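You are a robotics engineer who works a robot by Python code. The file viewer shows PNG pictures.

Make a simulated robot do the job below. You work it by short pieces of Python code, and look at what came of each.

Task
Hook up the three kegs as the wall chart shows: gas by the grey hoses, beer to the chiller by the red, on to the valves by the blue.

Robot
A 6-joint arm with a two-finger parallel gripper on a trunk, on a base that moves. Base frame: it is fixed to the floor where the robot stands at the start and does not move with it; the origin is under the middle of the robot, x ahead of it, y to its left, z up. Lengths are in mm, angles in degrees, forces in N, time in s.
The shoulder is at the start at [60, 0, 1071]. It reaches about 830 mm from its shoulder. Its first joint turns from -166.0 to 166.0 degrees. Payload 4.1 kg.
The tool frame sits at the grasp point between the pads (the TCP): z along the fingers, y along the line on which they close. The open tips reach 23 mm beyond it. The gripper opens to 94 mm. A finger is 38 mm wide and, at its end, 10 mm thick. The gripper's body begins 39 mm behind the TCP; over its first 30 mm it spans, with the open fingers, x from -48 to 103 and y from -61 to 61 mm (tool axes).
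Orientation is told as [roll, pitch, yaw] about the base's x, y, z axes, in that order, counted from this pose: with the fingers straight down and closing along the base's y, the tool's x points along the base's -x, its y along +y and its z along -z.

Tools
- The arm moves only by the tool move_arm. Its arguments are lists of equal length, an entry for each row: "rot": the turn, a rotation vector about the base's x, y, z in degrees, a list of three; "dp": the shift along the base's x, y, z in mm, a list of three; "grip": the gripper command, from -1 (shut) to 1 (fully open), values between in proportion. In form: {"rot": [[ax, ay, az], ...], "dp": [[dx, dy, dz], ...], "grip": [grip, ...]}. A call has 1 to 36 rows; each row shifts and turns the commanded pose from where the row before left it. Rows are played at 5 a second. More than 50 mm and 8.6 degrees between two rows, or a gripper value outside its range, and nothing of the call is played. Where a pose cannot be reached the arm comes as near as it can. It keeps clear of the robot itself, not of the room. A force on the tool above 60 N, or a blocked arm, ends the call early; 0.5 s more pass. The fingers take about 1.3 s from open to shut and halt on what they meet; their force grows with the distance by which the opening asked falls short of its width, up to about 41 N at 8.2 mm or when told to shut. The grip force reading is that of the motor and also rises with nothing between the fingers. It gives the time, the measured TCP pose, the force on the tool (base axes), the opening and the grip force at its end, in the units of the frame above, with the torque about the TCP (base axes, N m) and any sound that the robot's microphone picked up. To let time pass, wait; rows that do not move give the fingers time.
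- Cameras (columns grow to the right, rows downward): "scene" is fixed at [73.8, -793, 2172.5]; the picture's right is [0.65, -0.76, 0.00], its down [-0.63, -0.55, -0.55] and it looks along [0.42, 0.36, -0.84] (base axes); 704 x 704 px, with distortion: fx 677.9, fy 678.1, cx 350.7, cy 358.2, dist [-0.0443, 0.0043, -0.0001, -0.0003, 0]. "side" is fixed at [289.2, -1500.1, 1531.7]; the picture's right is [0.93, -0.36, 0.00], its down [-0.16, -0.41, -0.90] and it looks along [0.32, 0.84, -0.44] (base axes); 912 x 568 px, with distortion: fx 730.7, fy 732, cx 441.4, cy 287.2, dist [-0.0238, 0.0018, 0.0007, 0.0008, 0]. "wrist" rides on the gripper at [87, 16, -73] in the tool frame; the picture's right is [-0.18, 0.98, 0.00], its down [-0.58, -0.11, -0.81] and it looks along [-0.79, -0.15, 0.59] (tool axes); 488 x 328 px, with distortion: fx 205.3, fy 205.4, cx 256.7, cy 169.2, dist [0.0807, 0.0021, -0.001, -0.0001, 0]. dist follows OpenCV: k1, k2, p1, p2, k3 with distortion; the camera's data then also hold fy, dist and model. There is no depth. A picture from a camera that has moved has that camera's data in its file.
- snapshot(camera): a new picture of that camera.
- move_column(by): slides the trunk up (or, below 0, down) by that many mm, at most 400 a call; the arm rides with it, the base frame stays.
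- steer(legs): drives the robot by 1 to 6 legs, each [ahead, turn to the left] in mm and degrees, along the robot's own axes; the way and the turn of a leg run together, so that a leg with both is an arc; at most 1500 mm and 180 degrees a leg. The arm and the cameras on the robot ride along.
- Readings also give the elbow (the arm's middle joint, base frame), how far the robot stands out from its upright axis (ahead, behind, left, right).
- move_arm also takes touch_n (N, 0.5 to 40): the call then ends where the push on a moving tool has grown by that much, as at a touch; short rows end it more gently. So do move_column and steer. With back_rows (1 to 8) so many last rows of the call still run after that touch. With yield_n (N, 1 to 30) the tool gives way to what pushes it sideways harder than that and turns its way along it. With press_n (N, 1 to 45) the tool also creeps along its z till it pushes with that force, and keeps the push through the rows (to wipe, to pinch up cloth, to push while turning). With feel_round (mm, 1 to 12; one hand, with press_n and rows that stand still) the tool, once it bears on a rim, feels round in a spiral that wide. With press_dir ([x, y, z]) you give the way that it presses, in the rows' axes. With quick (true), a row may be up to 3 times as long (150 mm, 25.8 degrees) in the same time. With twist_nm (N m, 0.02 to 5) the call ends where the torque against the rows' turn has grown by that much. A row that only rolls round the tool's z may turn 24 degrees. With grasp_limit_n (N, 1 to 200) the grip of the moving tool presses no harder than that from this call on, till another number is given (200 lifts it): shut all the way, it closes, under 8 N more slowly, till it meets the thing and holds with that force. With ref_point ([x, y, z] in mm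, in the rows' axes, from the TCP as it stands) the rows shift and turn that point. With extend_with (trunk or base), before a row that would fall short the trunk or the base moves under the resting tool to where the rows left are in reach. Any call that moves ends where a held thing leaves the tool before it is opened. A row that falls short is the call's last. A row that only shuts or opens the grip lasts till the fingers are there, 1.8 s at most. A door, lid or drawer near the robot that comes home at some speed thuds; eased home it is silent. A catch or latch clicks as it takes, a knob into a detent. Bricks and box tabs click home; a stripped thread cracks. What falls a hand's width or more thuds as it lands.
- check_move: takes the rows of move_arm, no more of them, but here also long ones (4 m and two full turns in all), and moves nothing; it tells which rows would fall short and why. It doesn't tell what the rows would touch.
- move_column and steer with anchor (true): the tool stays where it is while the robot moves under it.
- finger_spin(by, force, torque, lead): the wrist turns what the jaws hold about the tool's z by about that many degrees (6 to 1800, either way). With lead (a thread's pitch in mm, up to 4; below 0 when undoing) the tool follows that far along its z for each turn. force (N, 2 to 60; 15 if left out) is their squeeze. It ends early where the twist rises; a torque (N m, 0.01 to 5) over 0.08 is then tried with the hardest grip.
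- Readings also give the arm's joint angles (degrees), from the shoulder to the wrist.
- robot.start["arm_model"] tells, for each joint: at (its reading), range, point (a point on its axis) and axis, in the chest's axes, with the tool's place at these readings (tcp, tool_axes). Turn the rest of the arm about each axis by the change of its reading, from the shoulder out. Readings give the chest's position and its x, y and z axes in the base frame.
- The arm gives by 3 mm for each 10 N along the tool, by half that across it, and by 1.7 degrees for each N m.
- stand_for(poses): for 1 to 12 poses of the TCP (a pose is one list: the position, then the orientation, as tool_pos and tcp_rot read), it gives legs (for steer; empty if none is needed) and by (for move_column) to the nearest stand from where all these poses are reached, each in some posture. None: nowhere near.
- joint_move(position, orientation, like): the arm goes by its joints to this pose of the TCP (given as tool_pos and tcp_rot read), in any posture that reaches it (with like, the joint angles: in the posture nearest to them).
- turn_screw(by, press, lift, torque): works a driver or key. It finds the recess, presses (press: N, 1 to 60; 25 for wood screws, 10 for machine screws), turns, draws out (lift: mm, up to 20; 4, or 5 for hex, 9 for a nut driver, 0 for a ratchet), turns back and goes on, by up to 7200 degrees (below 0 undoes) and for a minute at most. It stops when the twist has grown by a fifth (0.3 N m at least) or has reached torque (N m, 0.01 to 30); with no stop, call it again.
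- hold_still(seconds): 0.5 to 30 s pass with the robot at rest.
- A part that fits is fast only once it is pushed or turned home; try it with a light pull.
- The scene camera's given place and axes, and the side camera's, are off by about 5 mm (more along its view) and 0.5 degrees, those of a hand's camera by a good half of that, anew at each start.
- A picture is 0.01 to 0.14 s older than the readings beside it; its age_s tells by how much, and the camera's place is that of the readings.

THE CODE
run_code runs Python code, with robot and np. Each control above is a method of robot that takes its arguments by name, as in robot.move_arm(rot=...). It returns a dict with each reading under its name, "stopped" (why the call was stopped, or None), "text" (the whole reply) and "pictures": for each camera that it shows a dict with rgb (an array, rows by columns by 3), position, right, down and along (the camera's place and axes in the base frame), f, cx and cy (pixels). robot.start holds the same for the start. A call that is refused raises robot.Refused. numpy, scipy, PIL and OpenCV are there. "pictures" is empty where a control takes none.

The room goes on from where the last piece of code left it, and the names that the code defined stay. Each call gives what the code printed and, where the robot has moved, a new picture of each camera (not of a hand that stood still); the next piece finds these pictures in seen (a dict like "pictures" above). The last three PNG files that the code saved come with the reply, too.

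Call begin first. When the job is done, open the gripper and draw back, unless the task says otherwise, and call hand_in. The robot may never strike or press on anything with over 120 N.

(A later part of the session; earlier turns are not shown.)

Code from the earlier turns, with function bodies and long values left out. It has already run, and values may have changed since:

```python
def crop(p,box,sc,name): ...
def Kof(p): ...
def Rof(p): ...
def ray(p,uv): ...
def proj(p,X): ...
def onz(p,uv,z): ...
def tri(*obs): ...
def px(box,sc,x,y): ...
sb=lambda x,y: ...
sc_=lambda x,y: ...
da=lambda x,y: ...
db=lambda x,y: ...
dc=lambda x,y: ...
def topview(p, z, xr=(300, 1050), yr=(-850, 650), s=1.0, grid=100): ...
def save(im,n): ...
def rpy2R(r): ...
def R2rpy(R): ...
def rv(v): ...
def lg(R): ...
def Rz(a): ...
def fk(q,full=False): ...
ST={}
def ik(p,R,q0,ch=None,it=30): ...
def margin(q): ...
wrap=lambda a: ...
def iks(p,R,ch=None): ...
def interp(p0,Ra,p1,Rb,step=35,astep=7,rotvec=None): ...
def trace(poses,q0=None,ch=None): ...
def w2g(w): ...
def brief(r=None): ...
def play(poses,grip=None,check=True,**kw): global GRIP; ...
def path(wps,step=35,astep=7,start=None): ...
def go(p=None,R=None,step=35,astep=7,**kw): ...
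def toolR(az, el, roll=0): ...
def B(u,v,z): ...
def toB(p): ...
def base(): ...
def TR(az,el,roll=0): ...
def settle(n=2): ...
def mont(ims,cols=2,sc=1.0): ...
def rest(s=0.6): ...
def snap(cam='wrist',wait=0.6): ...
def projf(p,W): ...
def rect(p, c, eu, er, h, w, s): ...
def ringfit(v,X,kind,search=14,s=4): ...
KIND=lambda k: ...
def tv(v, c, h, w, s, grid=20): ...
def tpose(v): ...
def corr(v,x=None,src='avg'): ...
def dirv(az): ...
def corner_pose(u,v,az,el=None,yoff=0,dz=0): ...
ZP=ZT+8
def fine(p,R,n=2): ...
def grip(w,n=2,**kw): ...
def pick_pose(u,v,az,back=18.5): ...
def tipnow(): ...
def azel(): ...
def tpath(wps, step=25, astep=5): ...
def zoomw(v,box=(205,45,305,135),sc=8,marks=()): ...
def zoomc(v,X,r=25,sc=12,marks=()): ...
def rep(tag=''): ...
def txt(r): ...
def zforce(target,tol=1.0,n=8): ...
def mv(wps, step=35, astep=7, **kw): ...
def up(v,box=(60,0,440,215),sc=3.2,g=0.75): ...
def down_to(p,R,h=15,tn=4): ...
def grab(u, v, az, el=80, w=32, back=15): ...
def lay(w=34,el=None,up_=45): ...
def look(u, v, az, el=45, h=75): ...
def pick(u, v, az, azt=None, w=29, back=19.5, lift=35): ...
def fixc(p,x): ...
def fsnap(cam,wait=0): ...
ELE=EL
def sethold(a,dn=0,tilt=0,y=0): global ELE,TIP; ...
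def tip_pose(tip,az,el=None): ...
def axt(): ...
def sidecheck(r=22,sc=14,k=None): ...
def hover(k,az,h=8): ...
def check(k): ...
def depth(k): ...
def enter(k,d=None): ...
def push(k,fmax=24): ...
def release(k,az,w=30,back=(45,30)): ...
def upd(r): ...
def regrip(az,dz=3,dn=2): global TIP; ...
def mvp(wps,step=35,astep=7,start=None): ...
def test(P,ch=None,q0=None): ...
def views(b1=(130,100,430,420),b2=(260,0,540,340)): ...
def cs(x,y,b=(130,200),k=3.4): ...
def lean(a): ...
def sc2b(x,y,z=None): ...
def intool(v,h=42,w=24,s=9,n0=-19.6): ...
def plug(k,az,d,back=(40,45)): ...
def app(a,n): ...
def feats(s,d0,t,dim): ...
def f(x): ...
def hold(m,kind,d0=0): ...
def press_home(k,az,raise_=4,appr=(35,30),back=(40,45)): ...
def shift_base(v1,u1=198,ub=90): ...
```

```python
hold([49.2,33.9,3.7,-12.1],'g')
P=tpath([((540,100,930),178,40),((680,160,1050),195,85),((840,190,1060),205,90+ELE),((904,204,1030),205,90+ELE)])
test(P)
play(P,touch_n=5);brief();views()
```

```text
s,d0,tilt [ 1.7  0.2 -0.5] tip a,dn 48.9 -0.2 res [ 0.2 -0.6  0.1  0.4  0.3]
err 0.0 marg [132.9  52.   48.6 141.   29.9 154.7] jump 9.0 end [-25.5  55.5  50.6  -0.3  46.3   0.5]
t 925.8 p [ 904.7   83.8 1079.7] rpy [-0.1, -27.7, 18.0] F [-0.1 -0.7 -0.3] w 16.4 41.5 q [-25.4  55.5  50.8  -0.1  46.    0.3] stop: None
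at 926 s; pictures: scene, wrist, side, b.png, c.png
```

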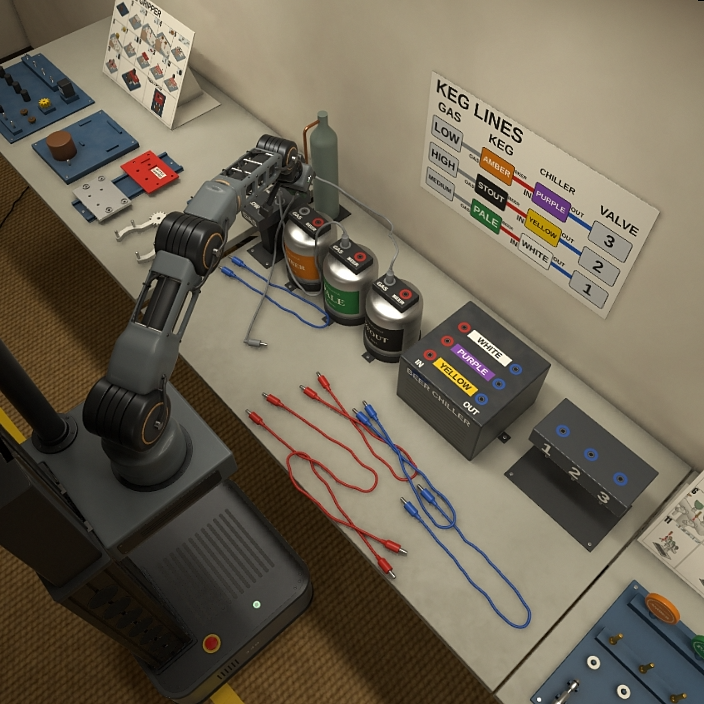

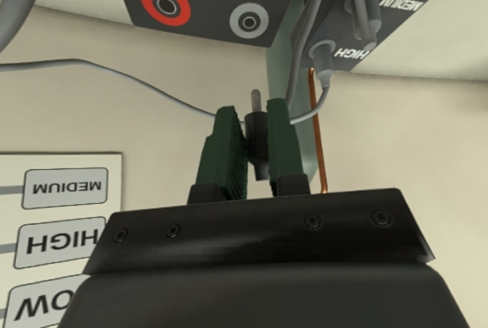

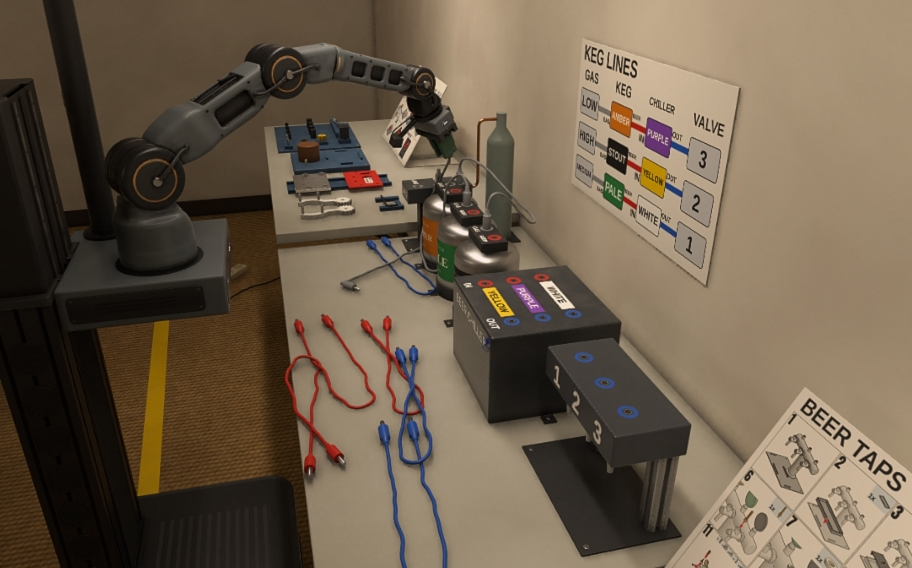

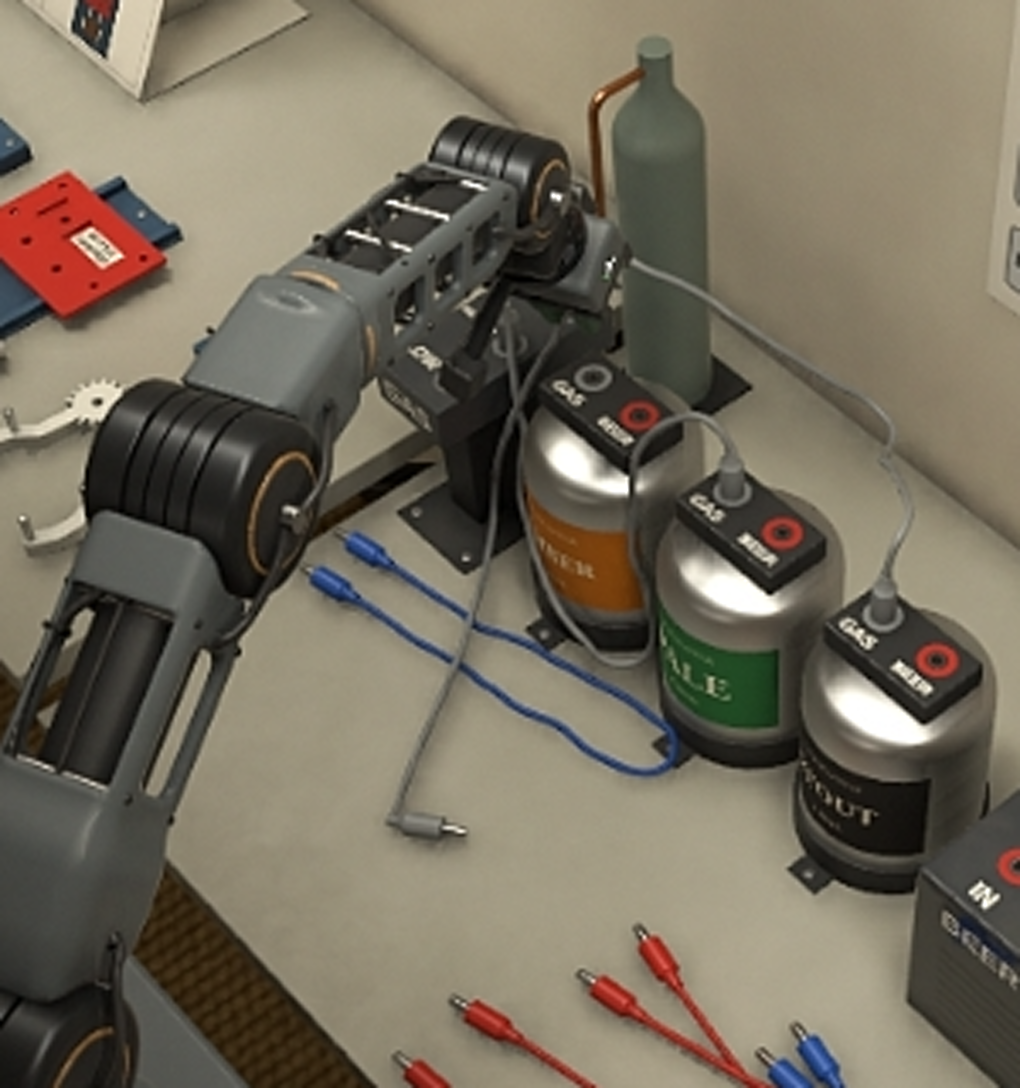

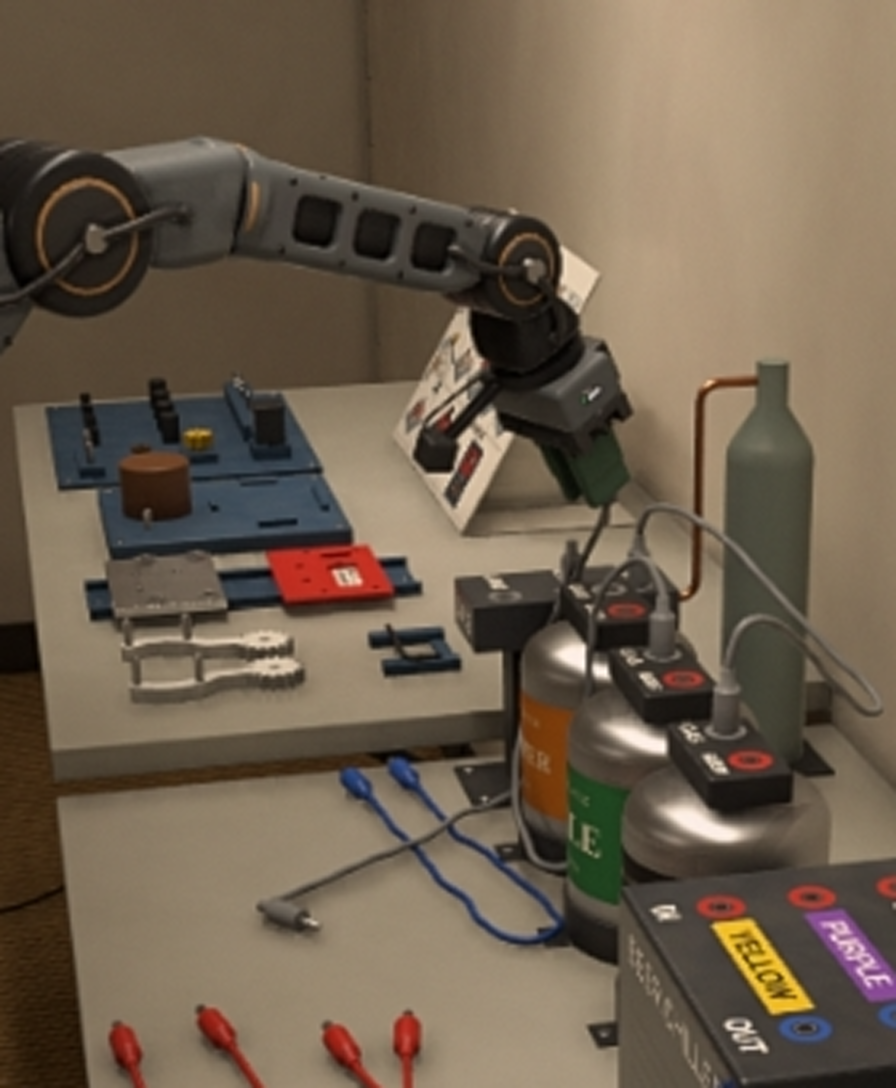

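```python
d=hover('Ag',205)
```

```text
tip [904.2 203.9 987.1] ring [904.6 203.7 980. ] fit 0.86 0.06 [13.4  7.7] ring-tip [ 0.4 -0.2 -7.1] F [-0.3 -0.   0.4]
at 931 s; pictures: scene, wrist, side, a.png
```

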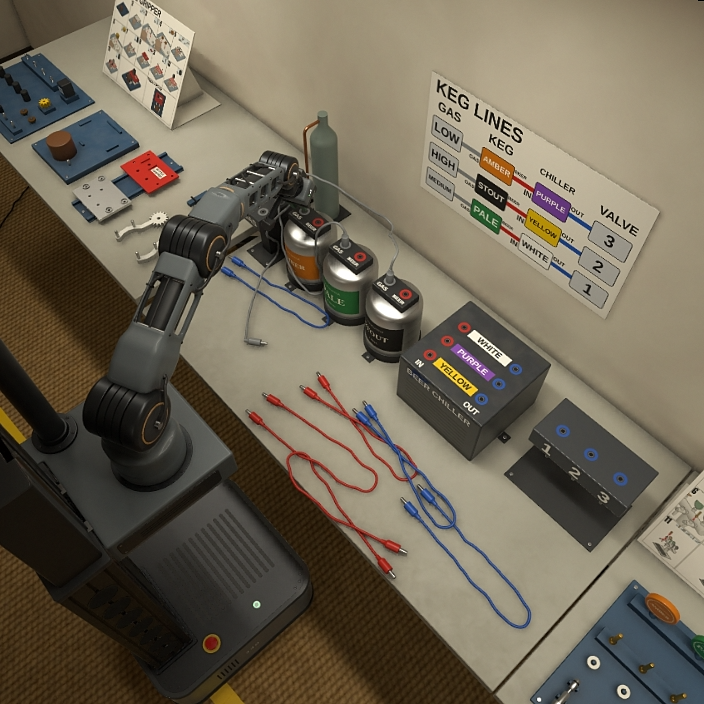

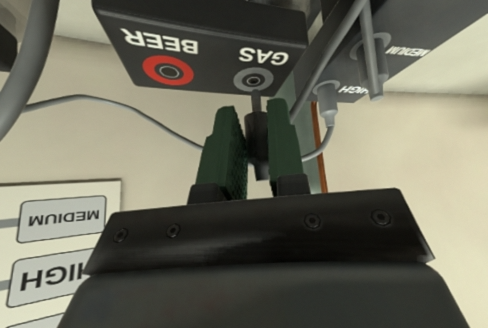

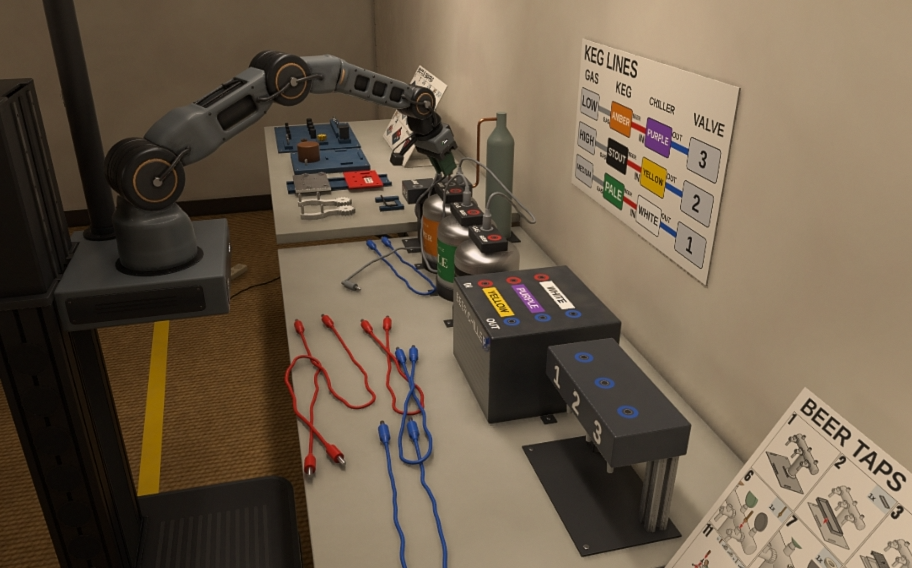

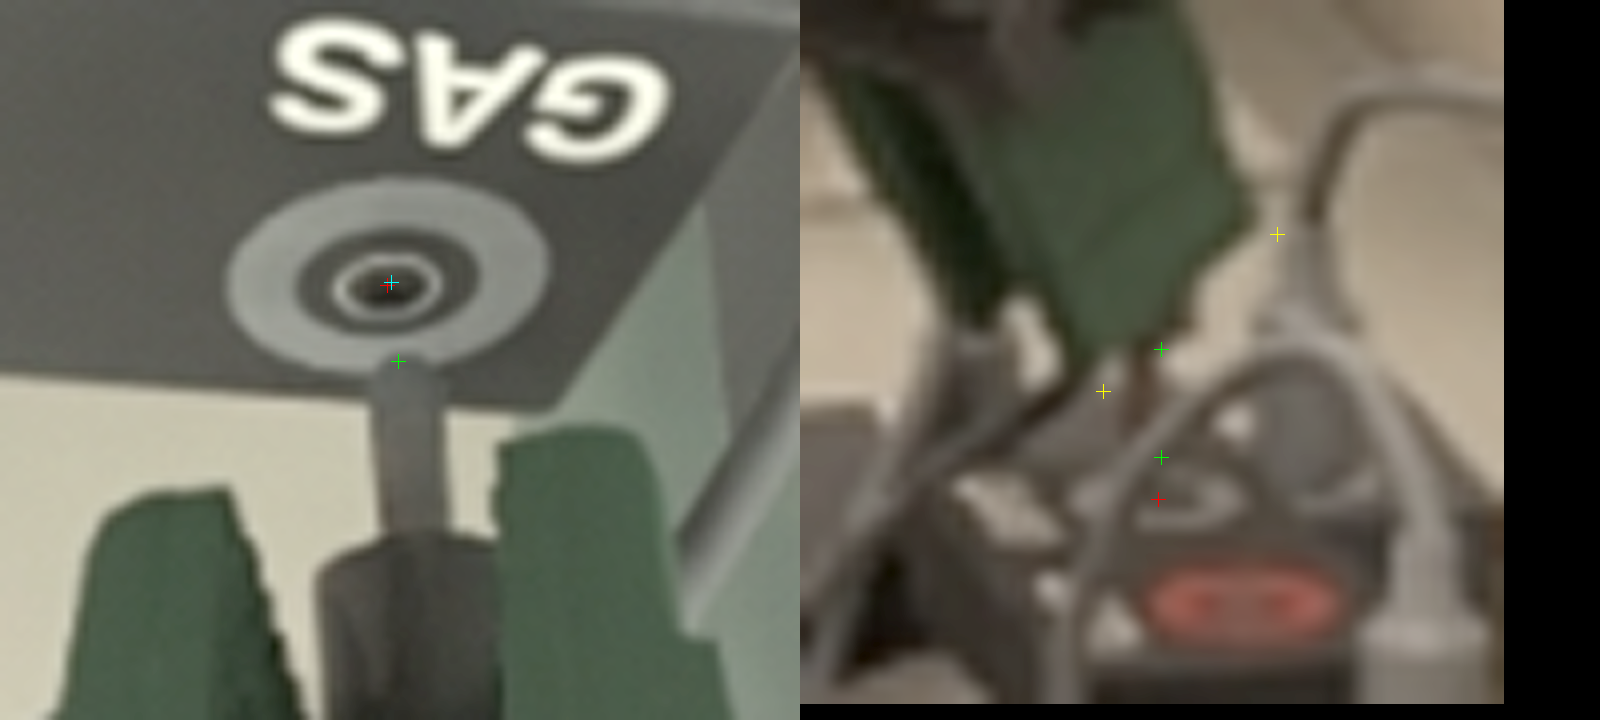

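```python
ok=plug('Ag',205,d-dirv(205)*1.0-ST['R'][:,1]*0.6);print(ok)
```

```text
entered 5.3 tip [907.3 204.3 974.7] F [2.3 1.2 2.7] T [0.1, -0.15, 0.02] w 16.4  {}
  d 6.8 F [1.6 0.5 4.8]   d 9.1 F [2.2 1.5 3.3]   d 10.5 F [2.4 1.  2.9]   d 13.0 F [1.1 1.  6.3]   d 11.7 F [1.1 1.7 8.1]   d 12.0 F [0.2 0.6 9.3]   d 12.9 F [ 0.2  0.4 10.8]   d 13.2 F [ 0.2  0.9 11.6]   d 14.1 F [ 0.2  0.7 12.2] [heard snap ]   d 17.2 F [1.8 1.7 9.4] snap
pushed 17.5 heard True tip [906.1 203.3 962.5] F [-0.6  0.  18.4] T [0.08, -0.22, 0.07] w 16.4  {}
pull 18.3 tip [906.7 204.6 961.7] F [ 2.9  2.  -4.8] T [0.07, -0.12, 0.04] w 16.4  {}
clear tip [ 869.   188.3 1007.8] F [ 0.   0.5 -0.4] T [-0.05, -0.02, -0.05] w 29.5  {}
True
at 951 s; pictures: scene, wrist, side, b.png
```

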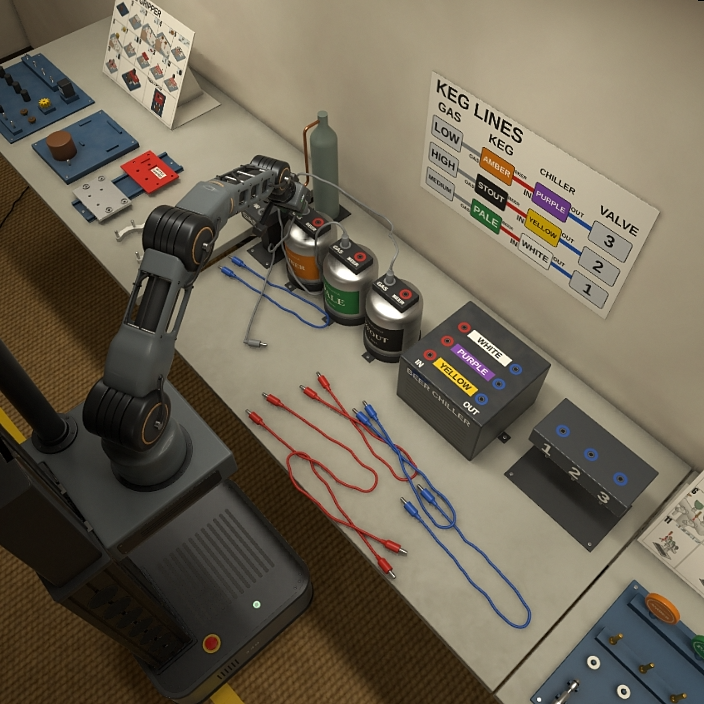

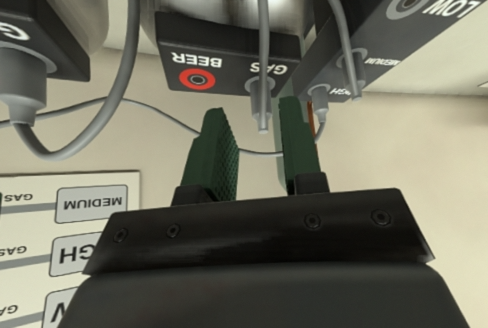

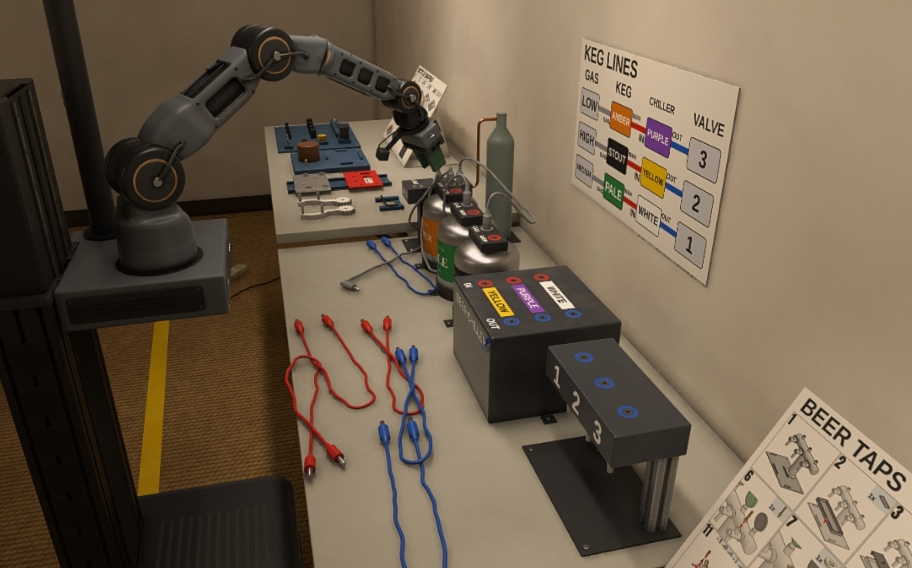

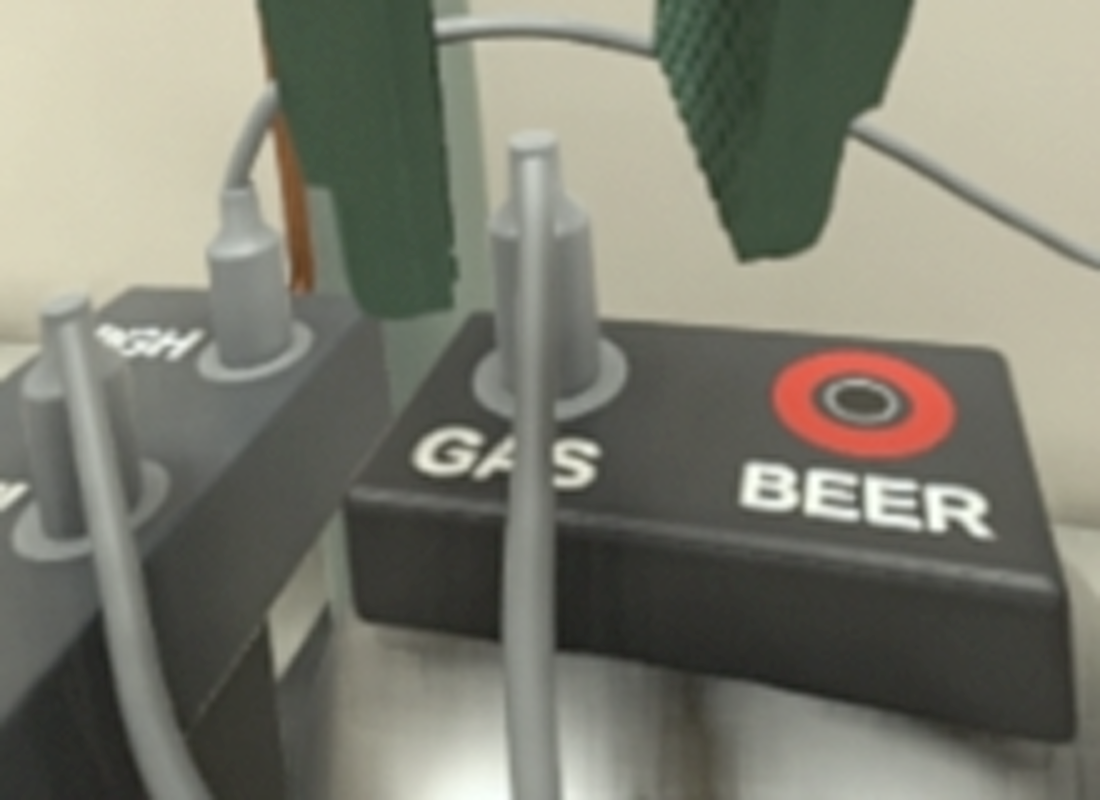

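```python
press_home('Ag',205)
mv([((760,150,1060),215,100),((650,120,960),260,70)],grip=1,touch_n=6)
print(sc2b(262,345),sc2b(267,346),sc2b(246,343))
w=look(640,85,290)
save(tv(w,(640,85,ZP),60,60,7,10),'c.png')
```

```text
held tip [906.3 205.6 960.8] F [ 1.5 -2.3  0.7] T [-0.03, -0.03, 0.0] w 16.7  {}
  d 19.2 F 3.9  d 19.2 F 7.5  d 19.1 F 9.3  d 19.1 F 11.3  d 19.2 F 12.5  d 19.2 F 13.8  d 19.2 F 16.8  d 19.2 F 17.7  d 19.3 F 18.8
moved 0.3
[644.3  75.  787.3] [651.6  64.2 787.3] [618.5 106.7 787.3]
at 983 s; pictures: scene, wrist, side, b.png, a.png, c.png
```

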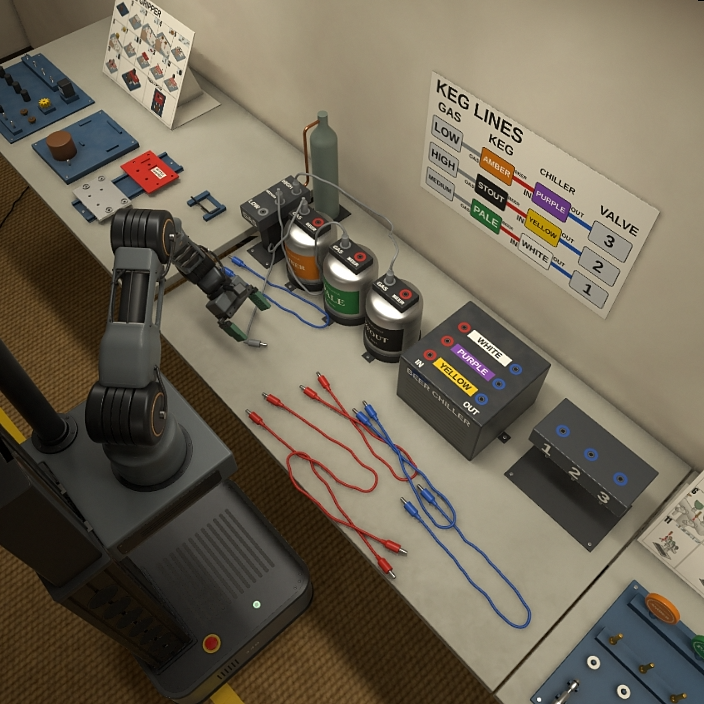

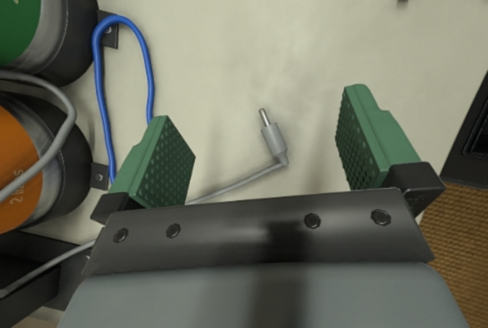

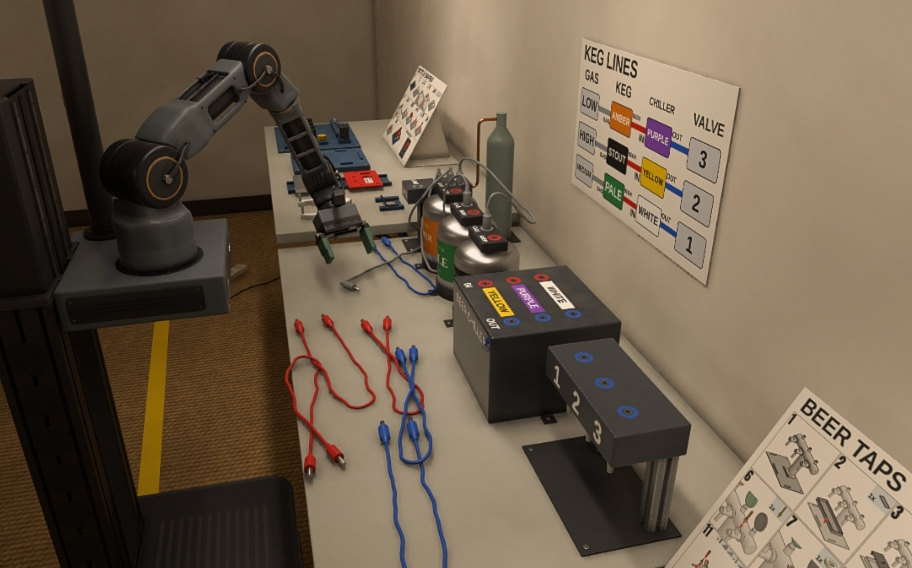

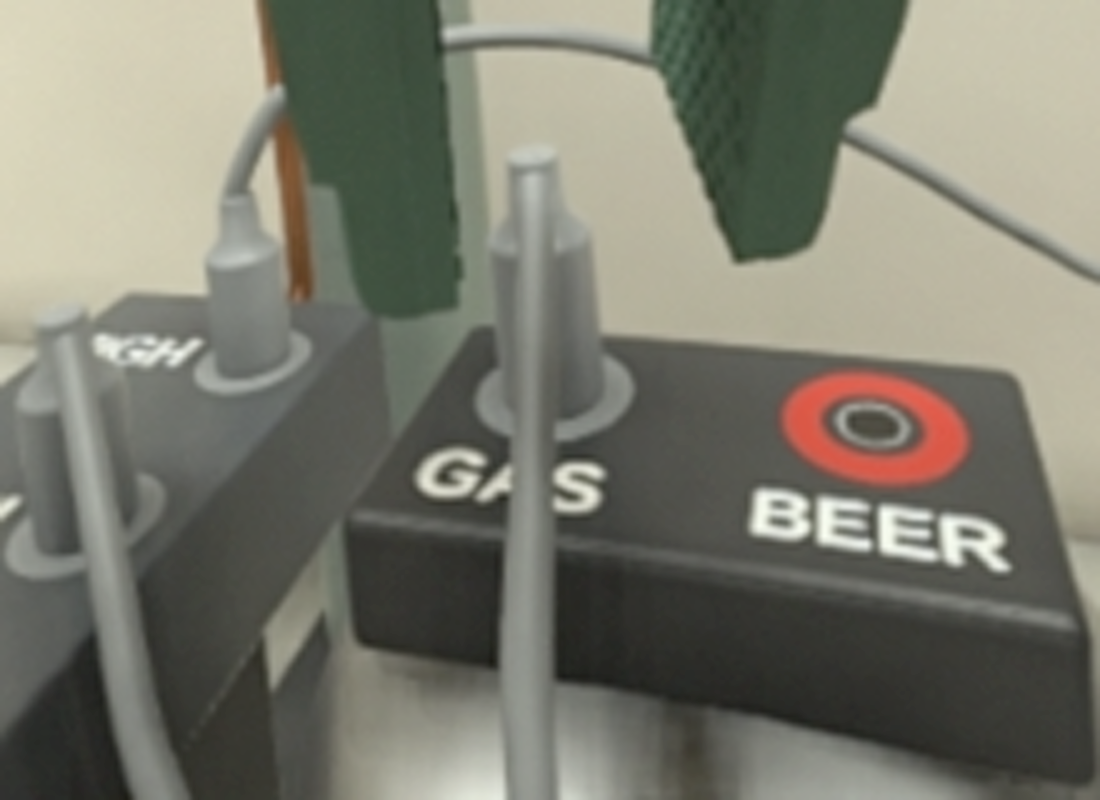

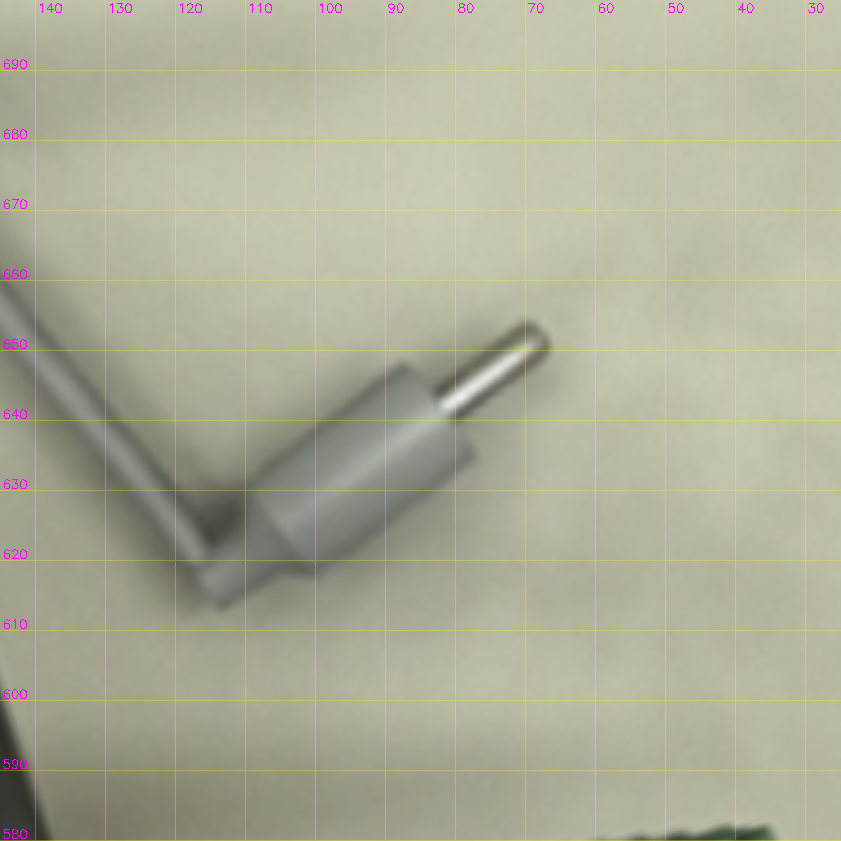

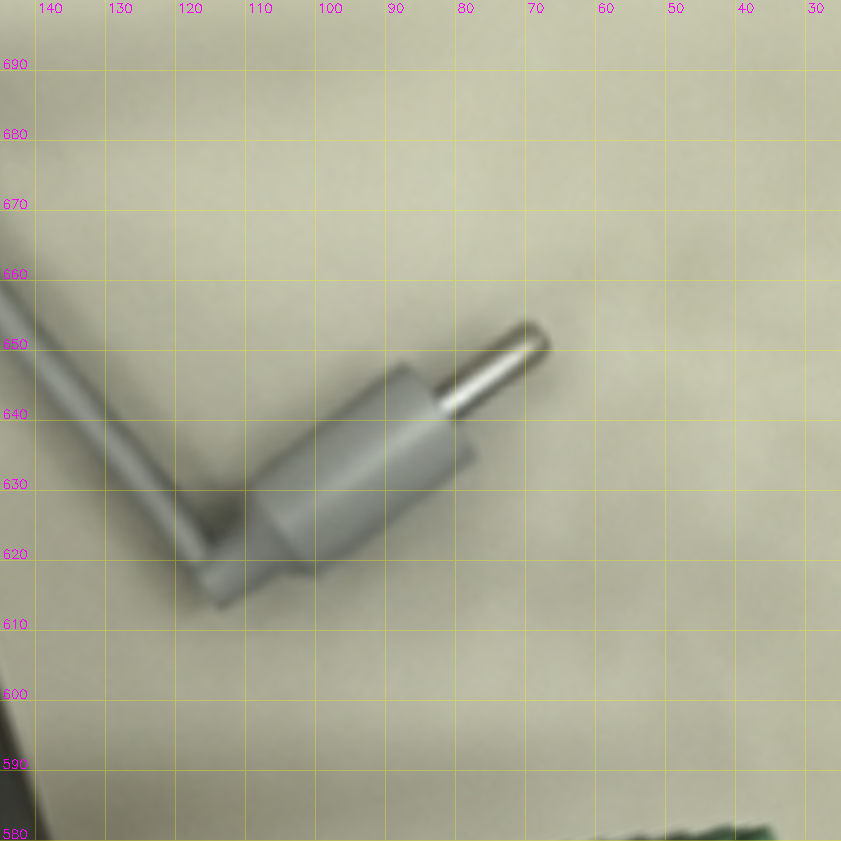

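```python
c=pick(641.4,82.4,307.5,w=29)
```

```text
STOP stopped in row 9: the force on the tool changed by as much as was asked; the commanded pose now lies on the row's line, as far along as the tool got
touch at dz -1.4
z 806.4 F [-0.5 -0.6 -0.4]
t 991.2 p [632.8  29.4 806.5] rpy [-0.3, 61.8, 120.1] F [ 0.2 -0.3  1. ] w 16.3 40.8 q [-51.1  72.4  93.2 -69.9  66.1 -15.1] stop: None
t 993.1 p [631.6  28.4 842.5] rpy [-0.3, 61.9, 120.1] F [ 0.7 -0.1 -1. ] w 16.4 41.2 q [-51.1  66.5  97.8 -69.2  66.6 -16.5] stop: None
at 993 s; pictures: scene, wrist, side, a.png
```

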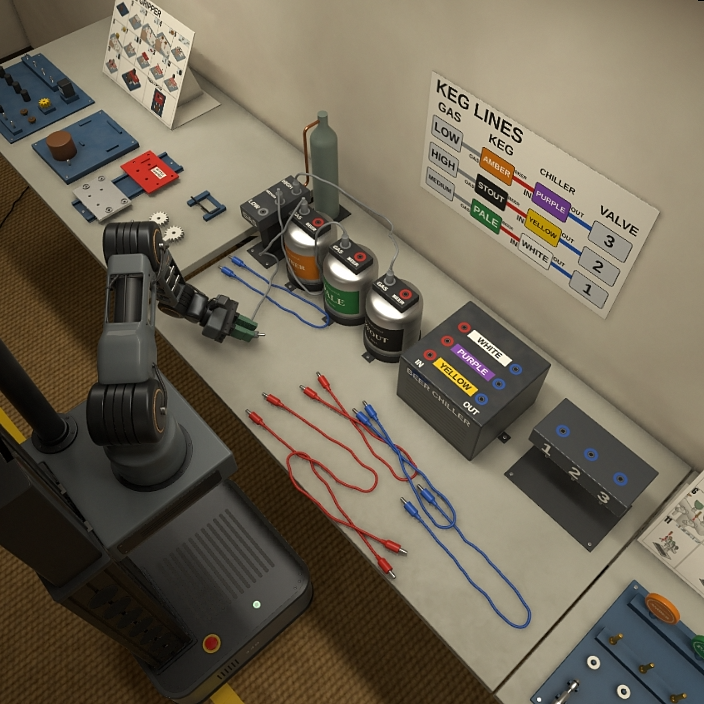

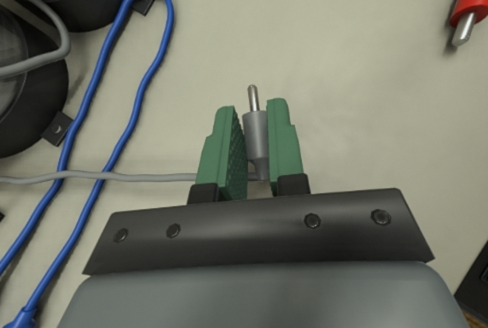

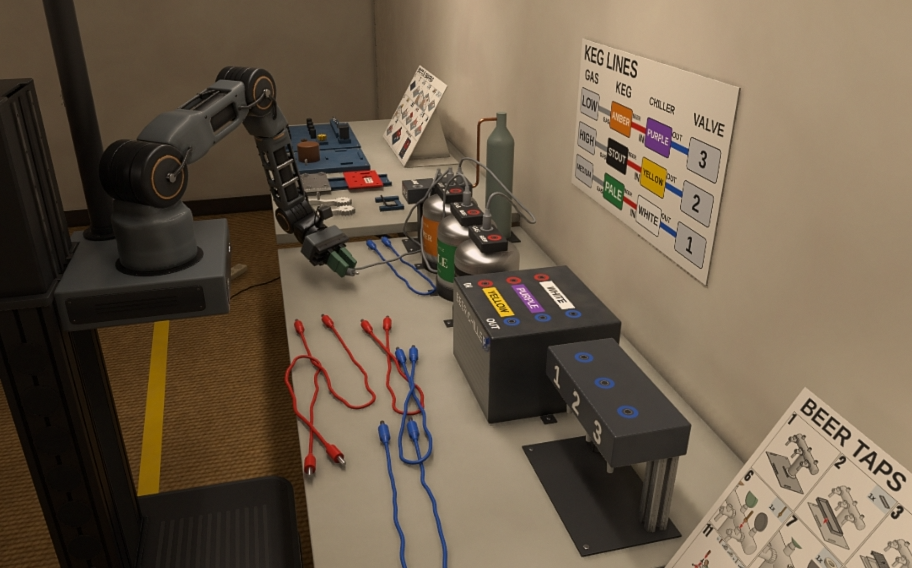

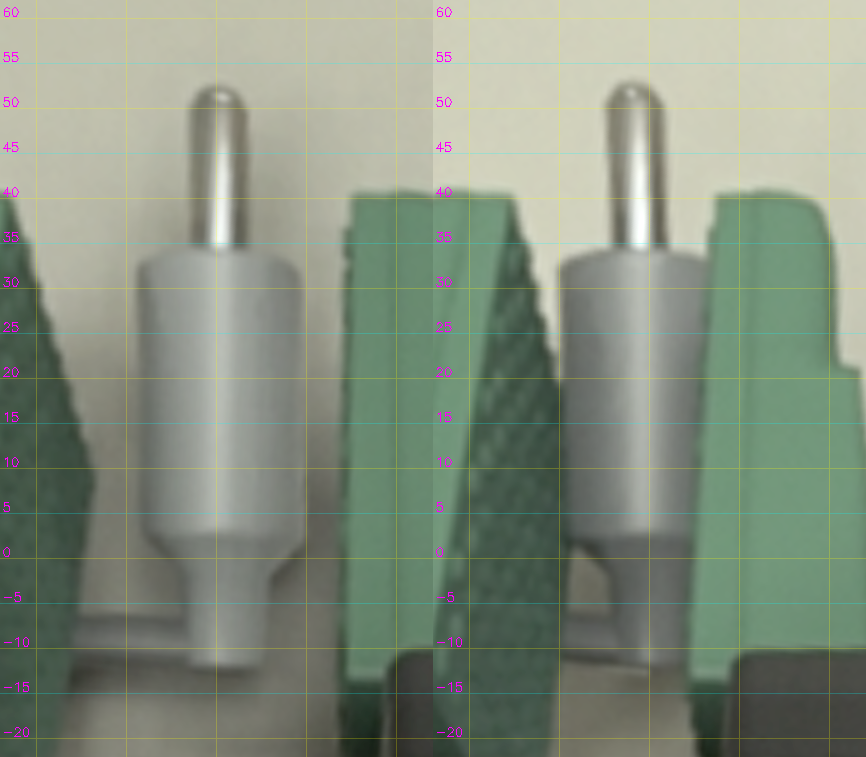

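```python
hold([52.9,34.4,2.7,-12.2],'g',d0=1.5)
P=tpath([((650,110,930),280,45),((700,220,1020),235,85),((800,285,1020),215,90+ELE),((844,298,990),215,90+ELE)])
test(P)
play(P,touch_n=5);brief();views()
```

```text
s,d0,tilt [1.5 1.5 6.8] tip a,dn 48.3 7.0 res [-0.1  0.3 -0.3  0.1 -0.1]
err 0.0 marg [113.6  54.2  50.2 100.1  35.4 137. ] jump 6.0 end [-34.1  53.5  64.1   1.2  27.7  -1.8]
t 1010.4 p [ 858.6  182.8 1037.3] rpy [0.0, -34.8, 27.8] F [ 0.2 -0.2  0.9] w 16.4 40.5 q [-34.3  53.5  63.8   0.7  27.8  -1.2] stop: None
at 1011 s; pictures: scene, wrist, side, b.png, c.png
```

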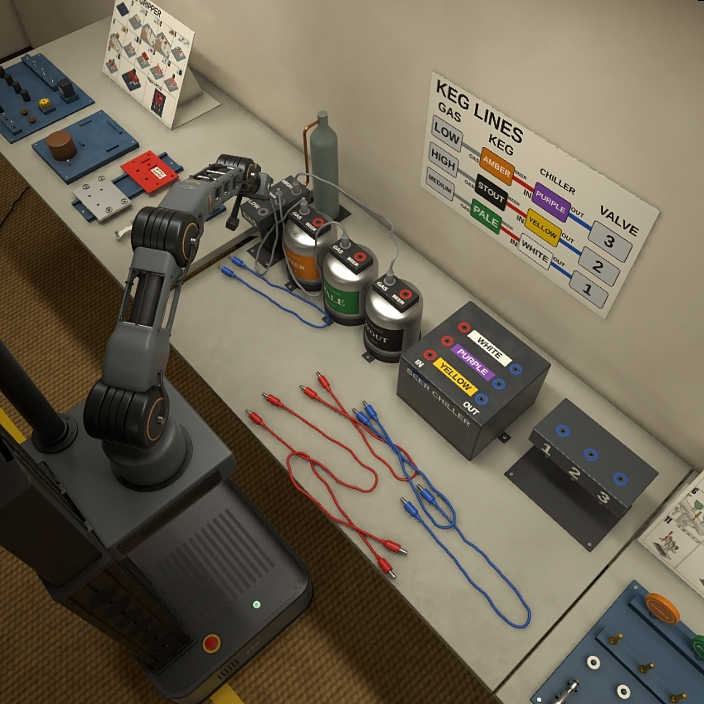

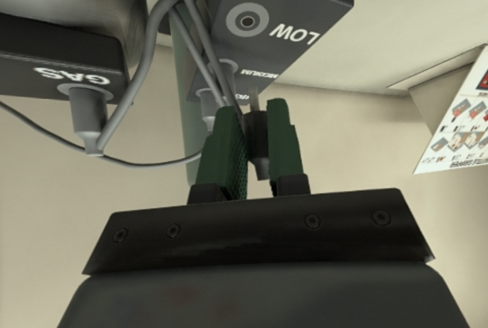

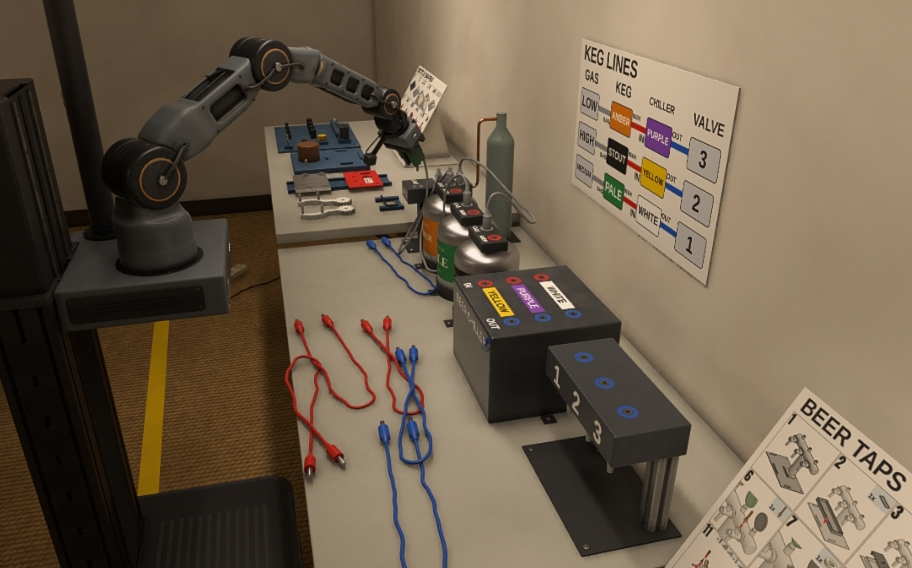

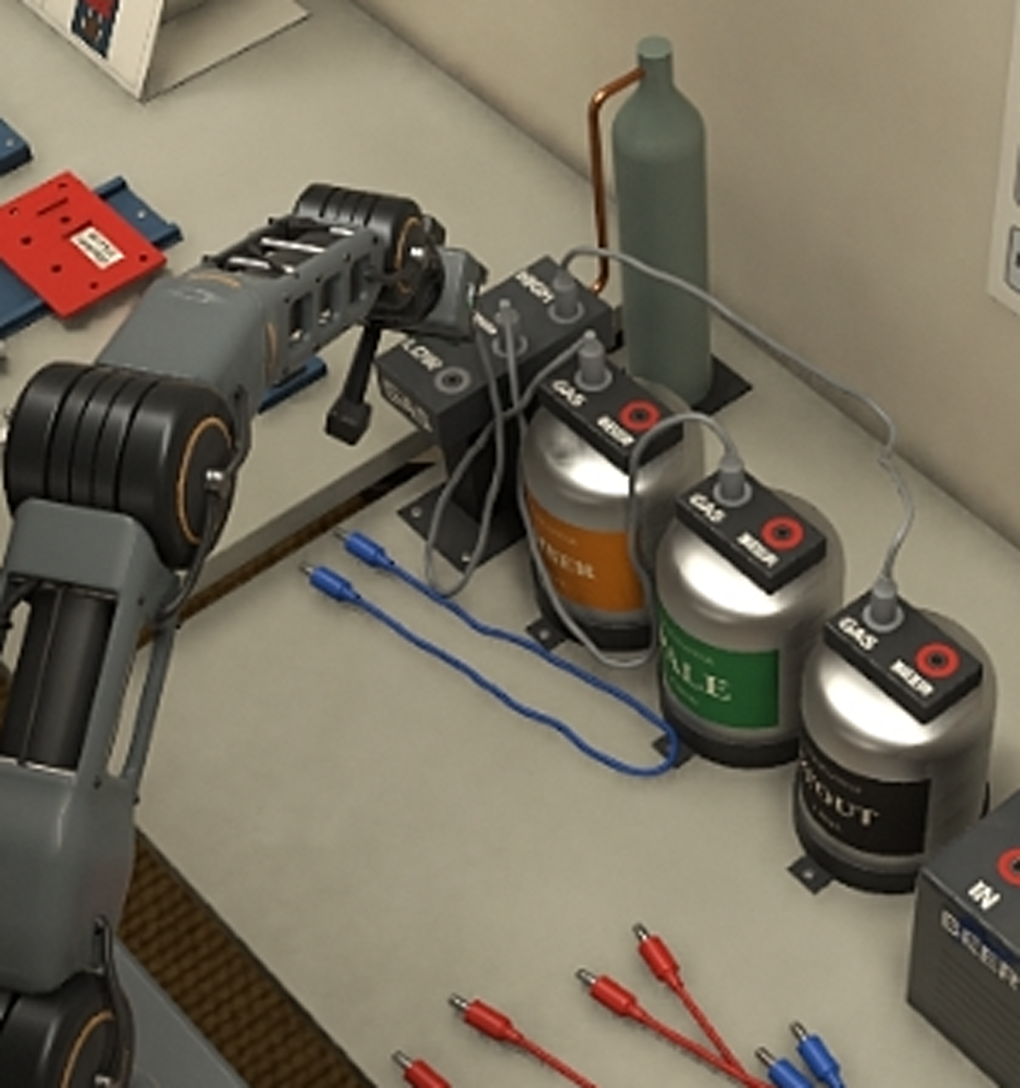

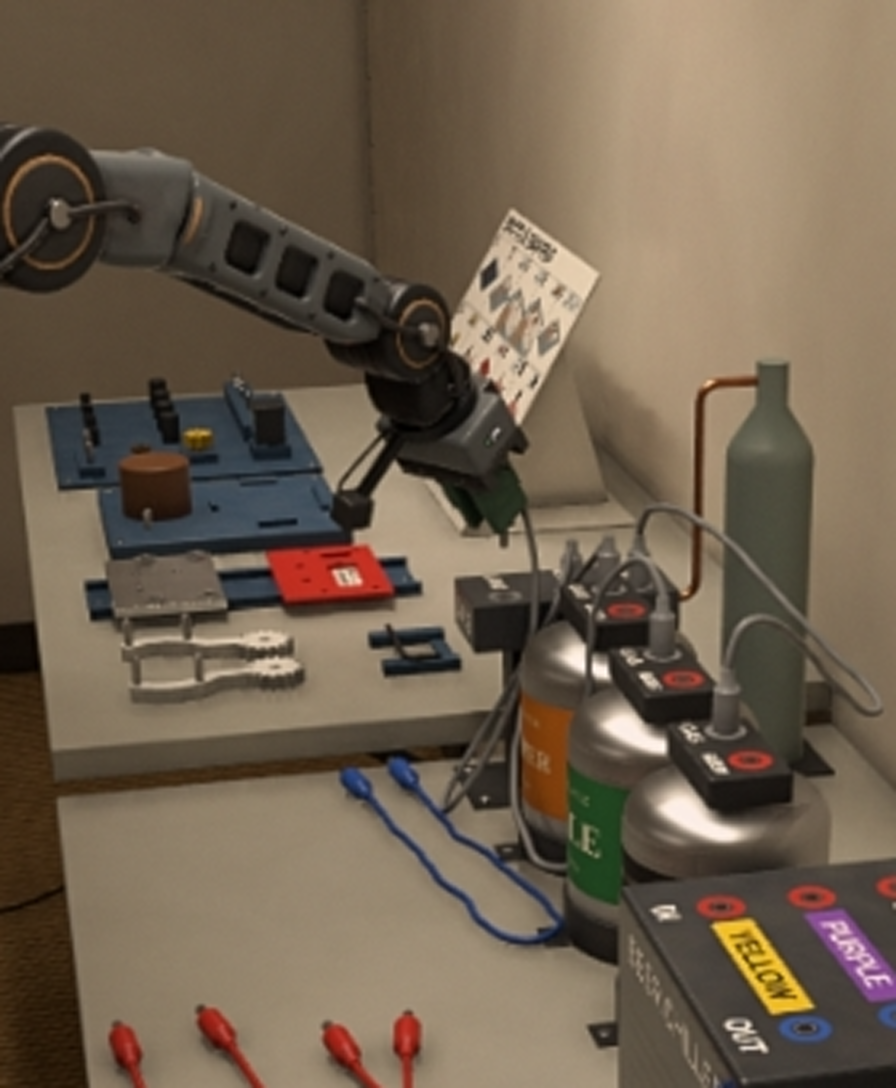

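```python
d=hover('LOW',215)
```

```text
tip [844.  298.  956.6] ring [843.5 297.6 950. ] fit 0.85 0.04 [13.4  7.8] ring-tip [-0.5 -0.4 -6.6] F [-0.1  0.3  0.7]
at 1014 s; pictures: scene, wrist, side, a.png
```

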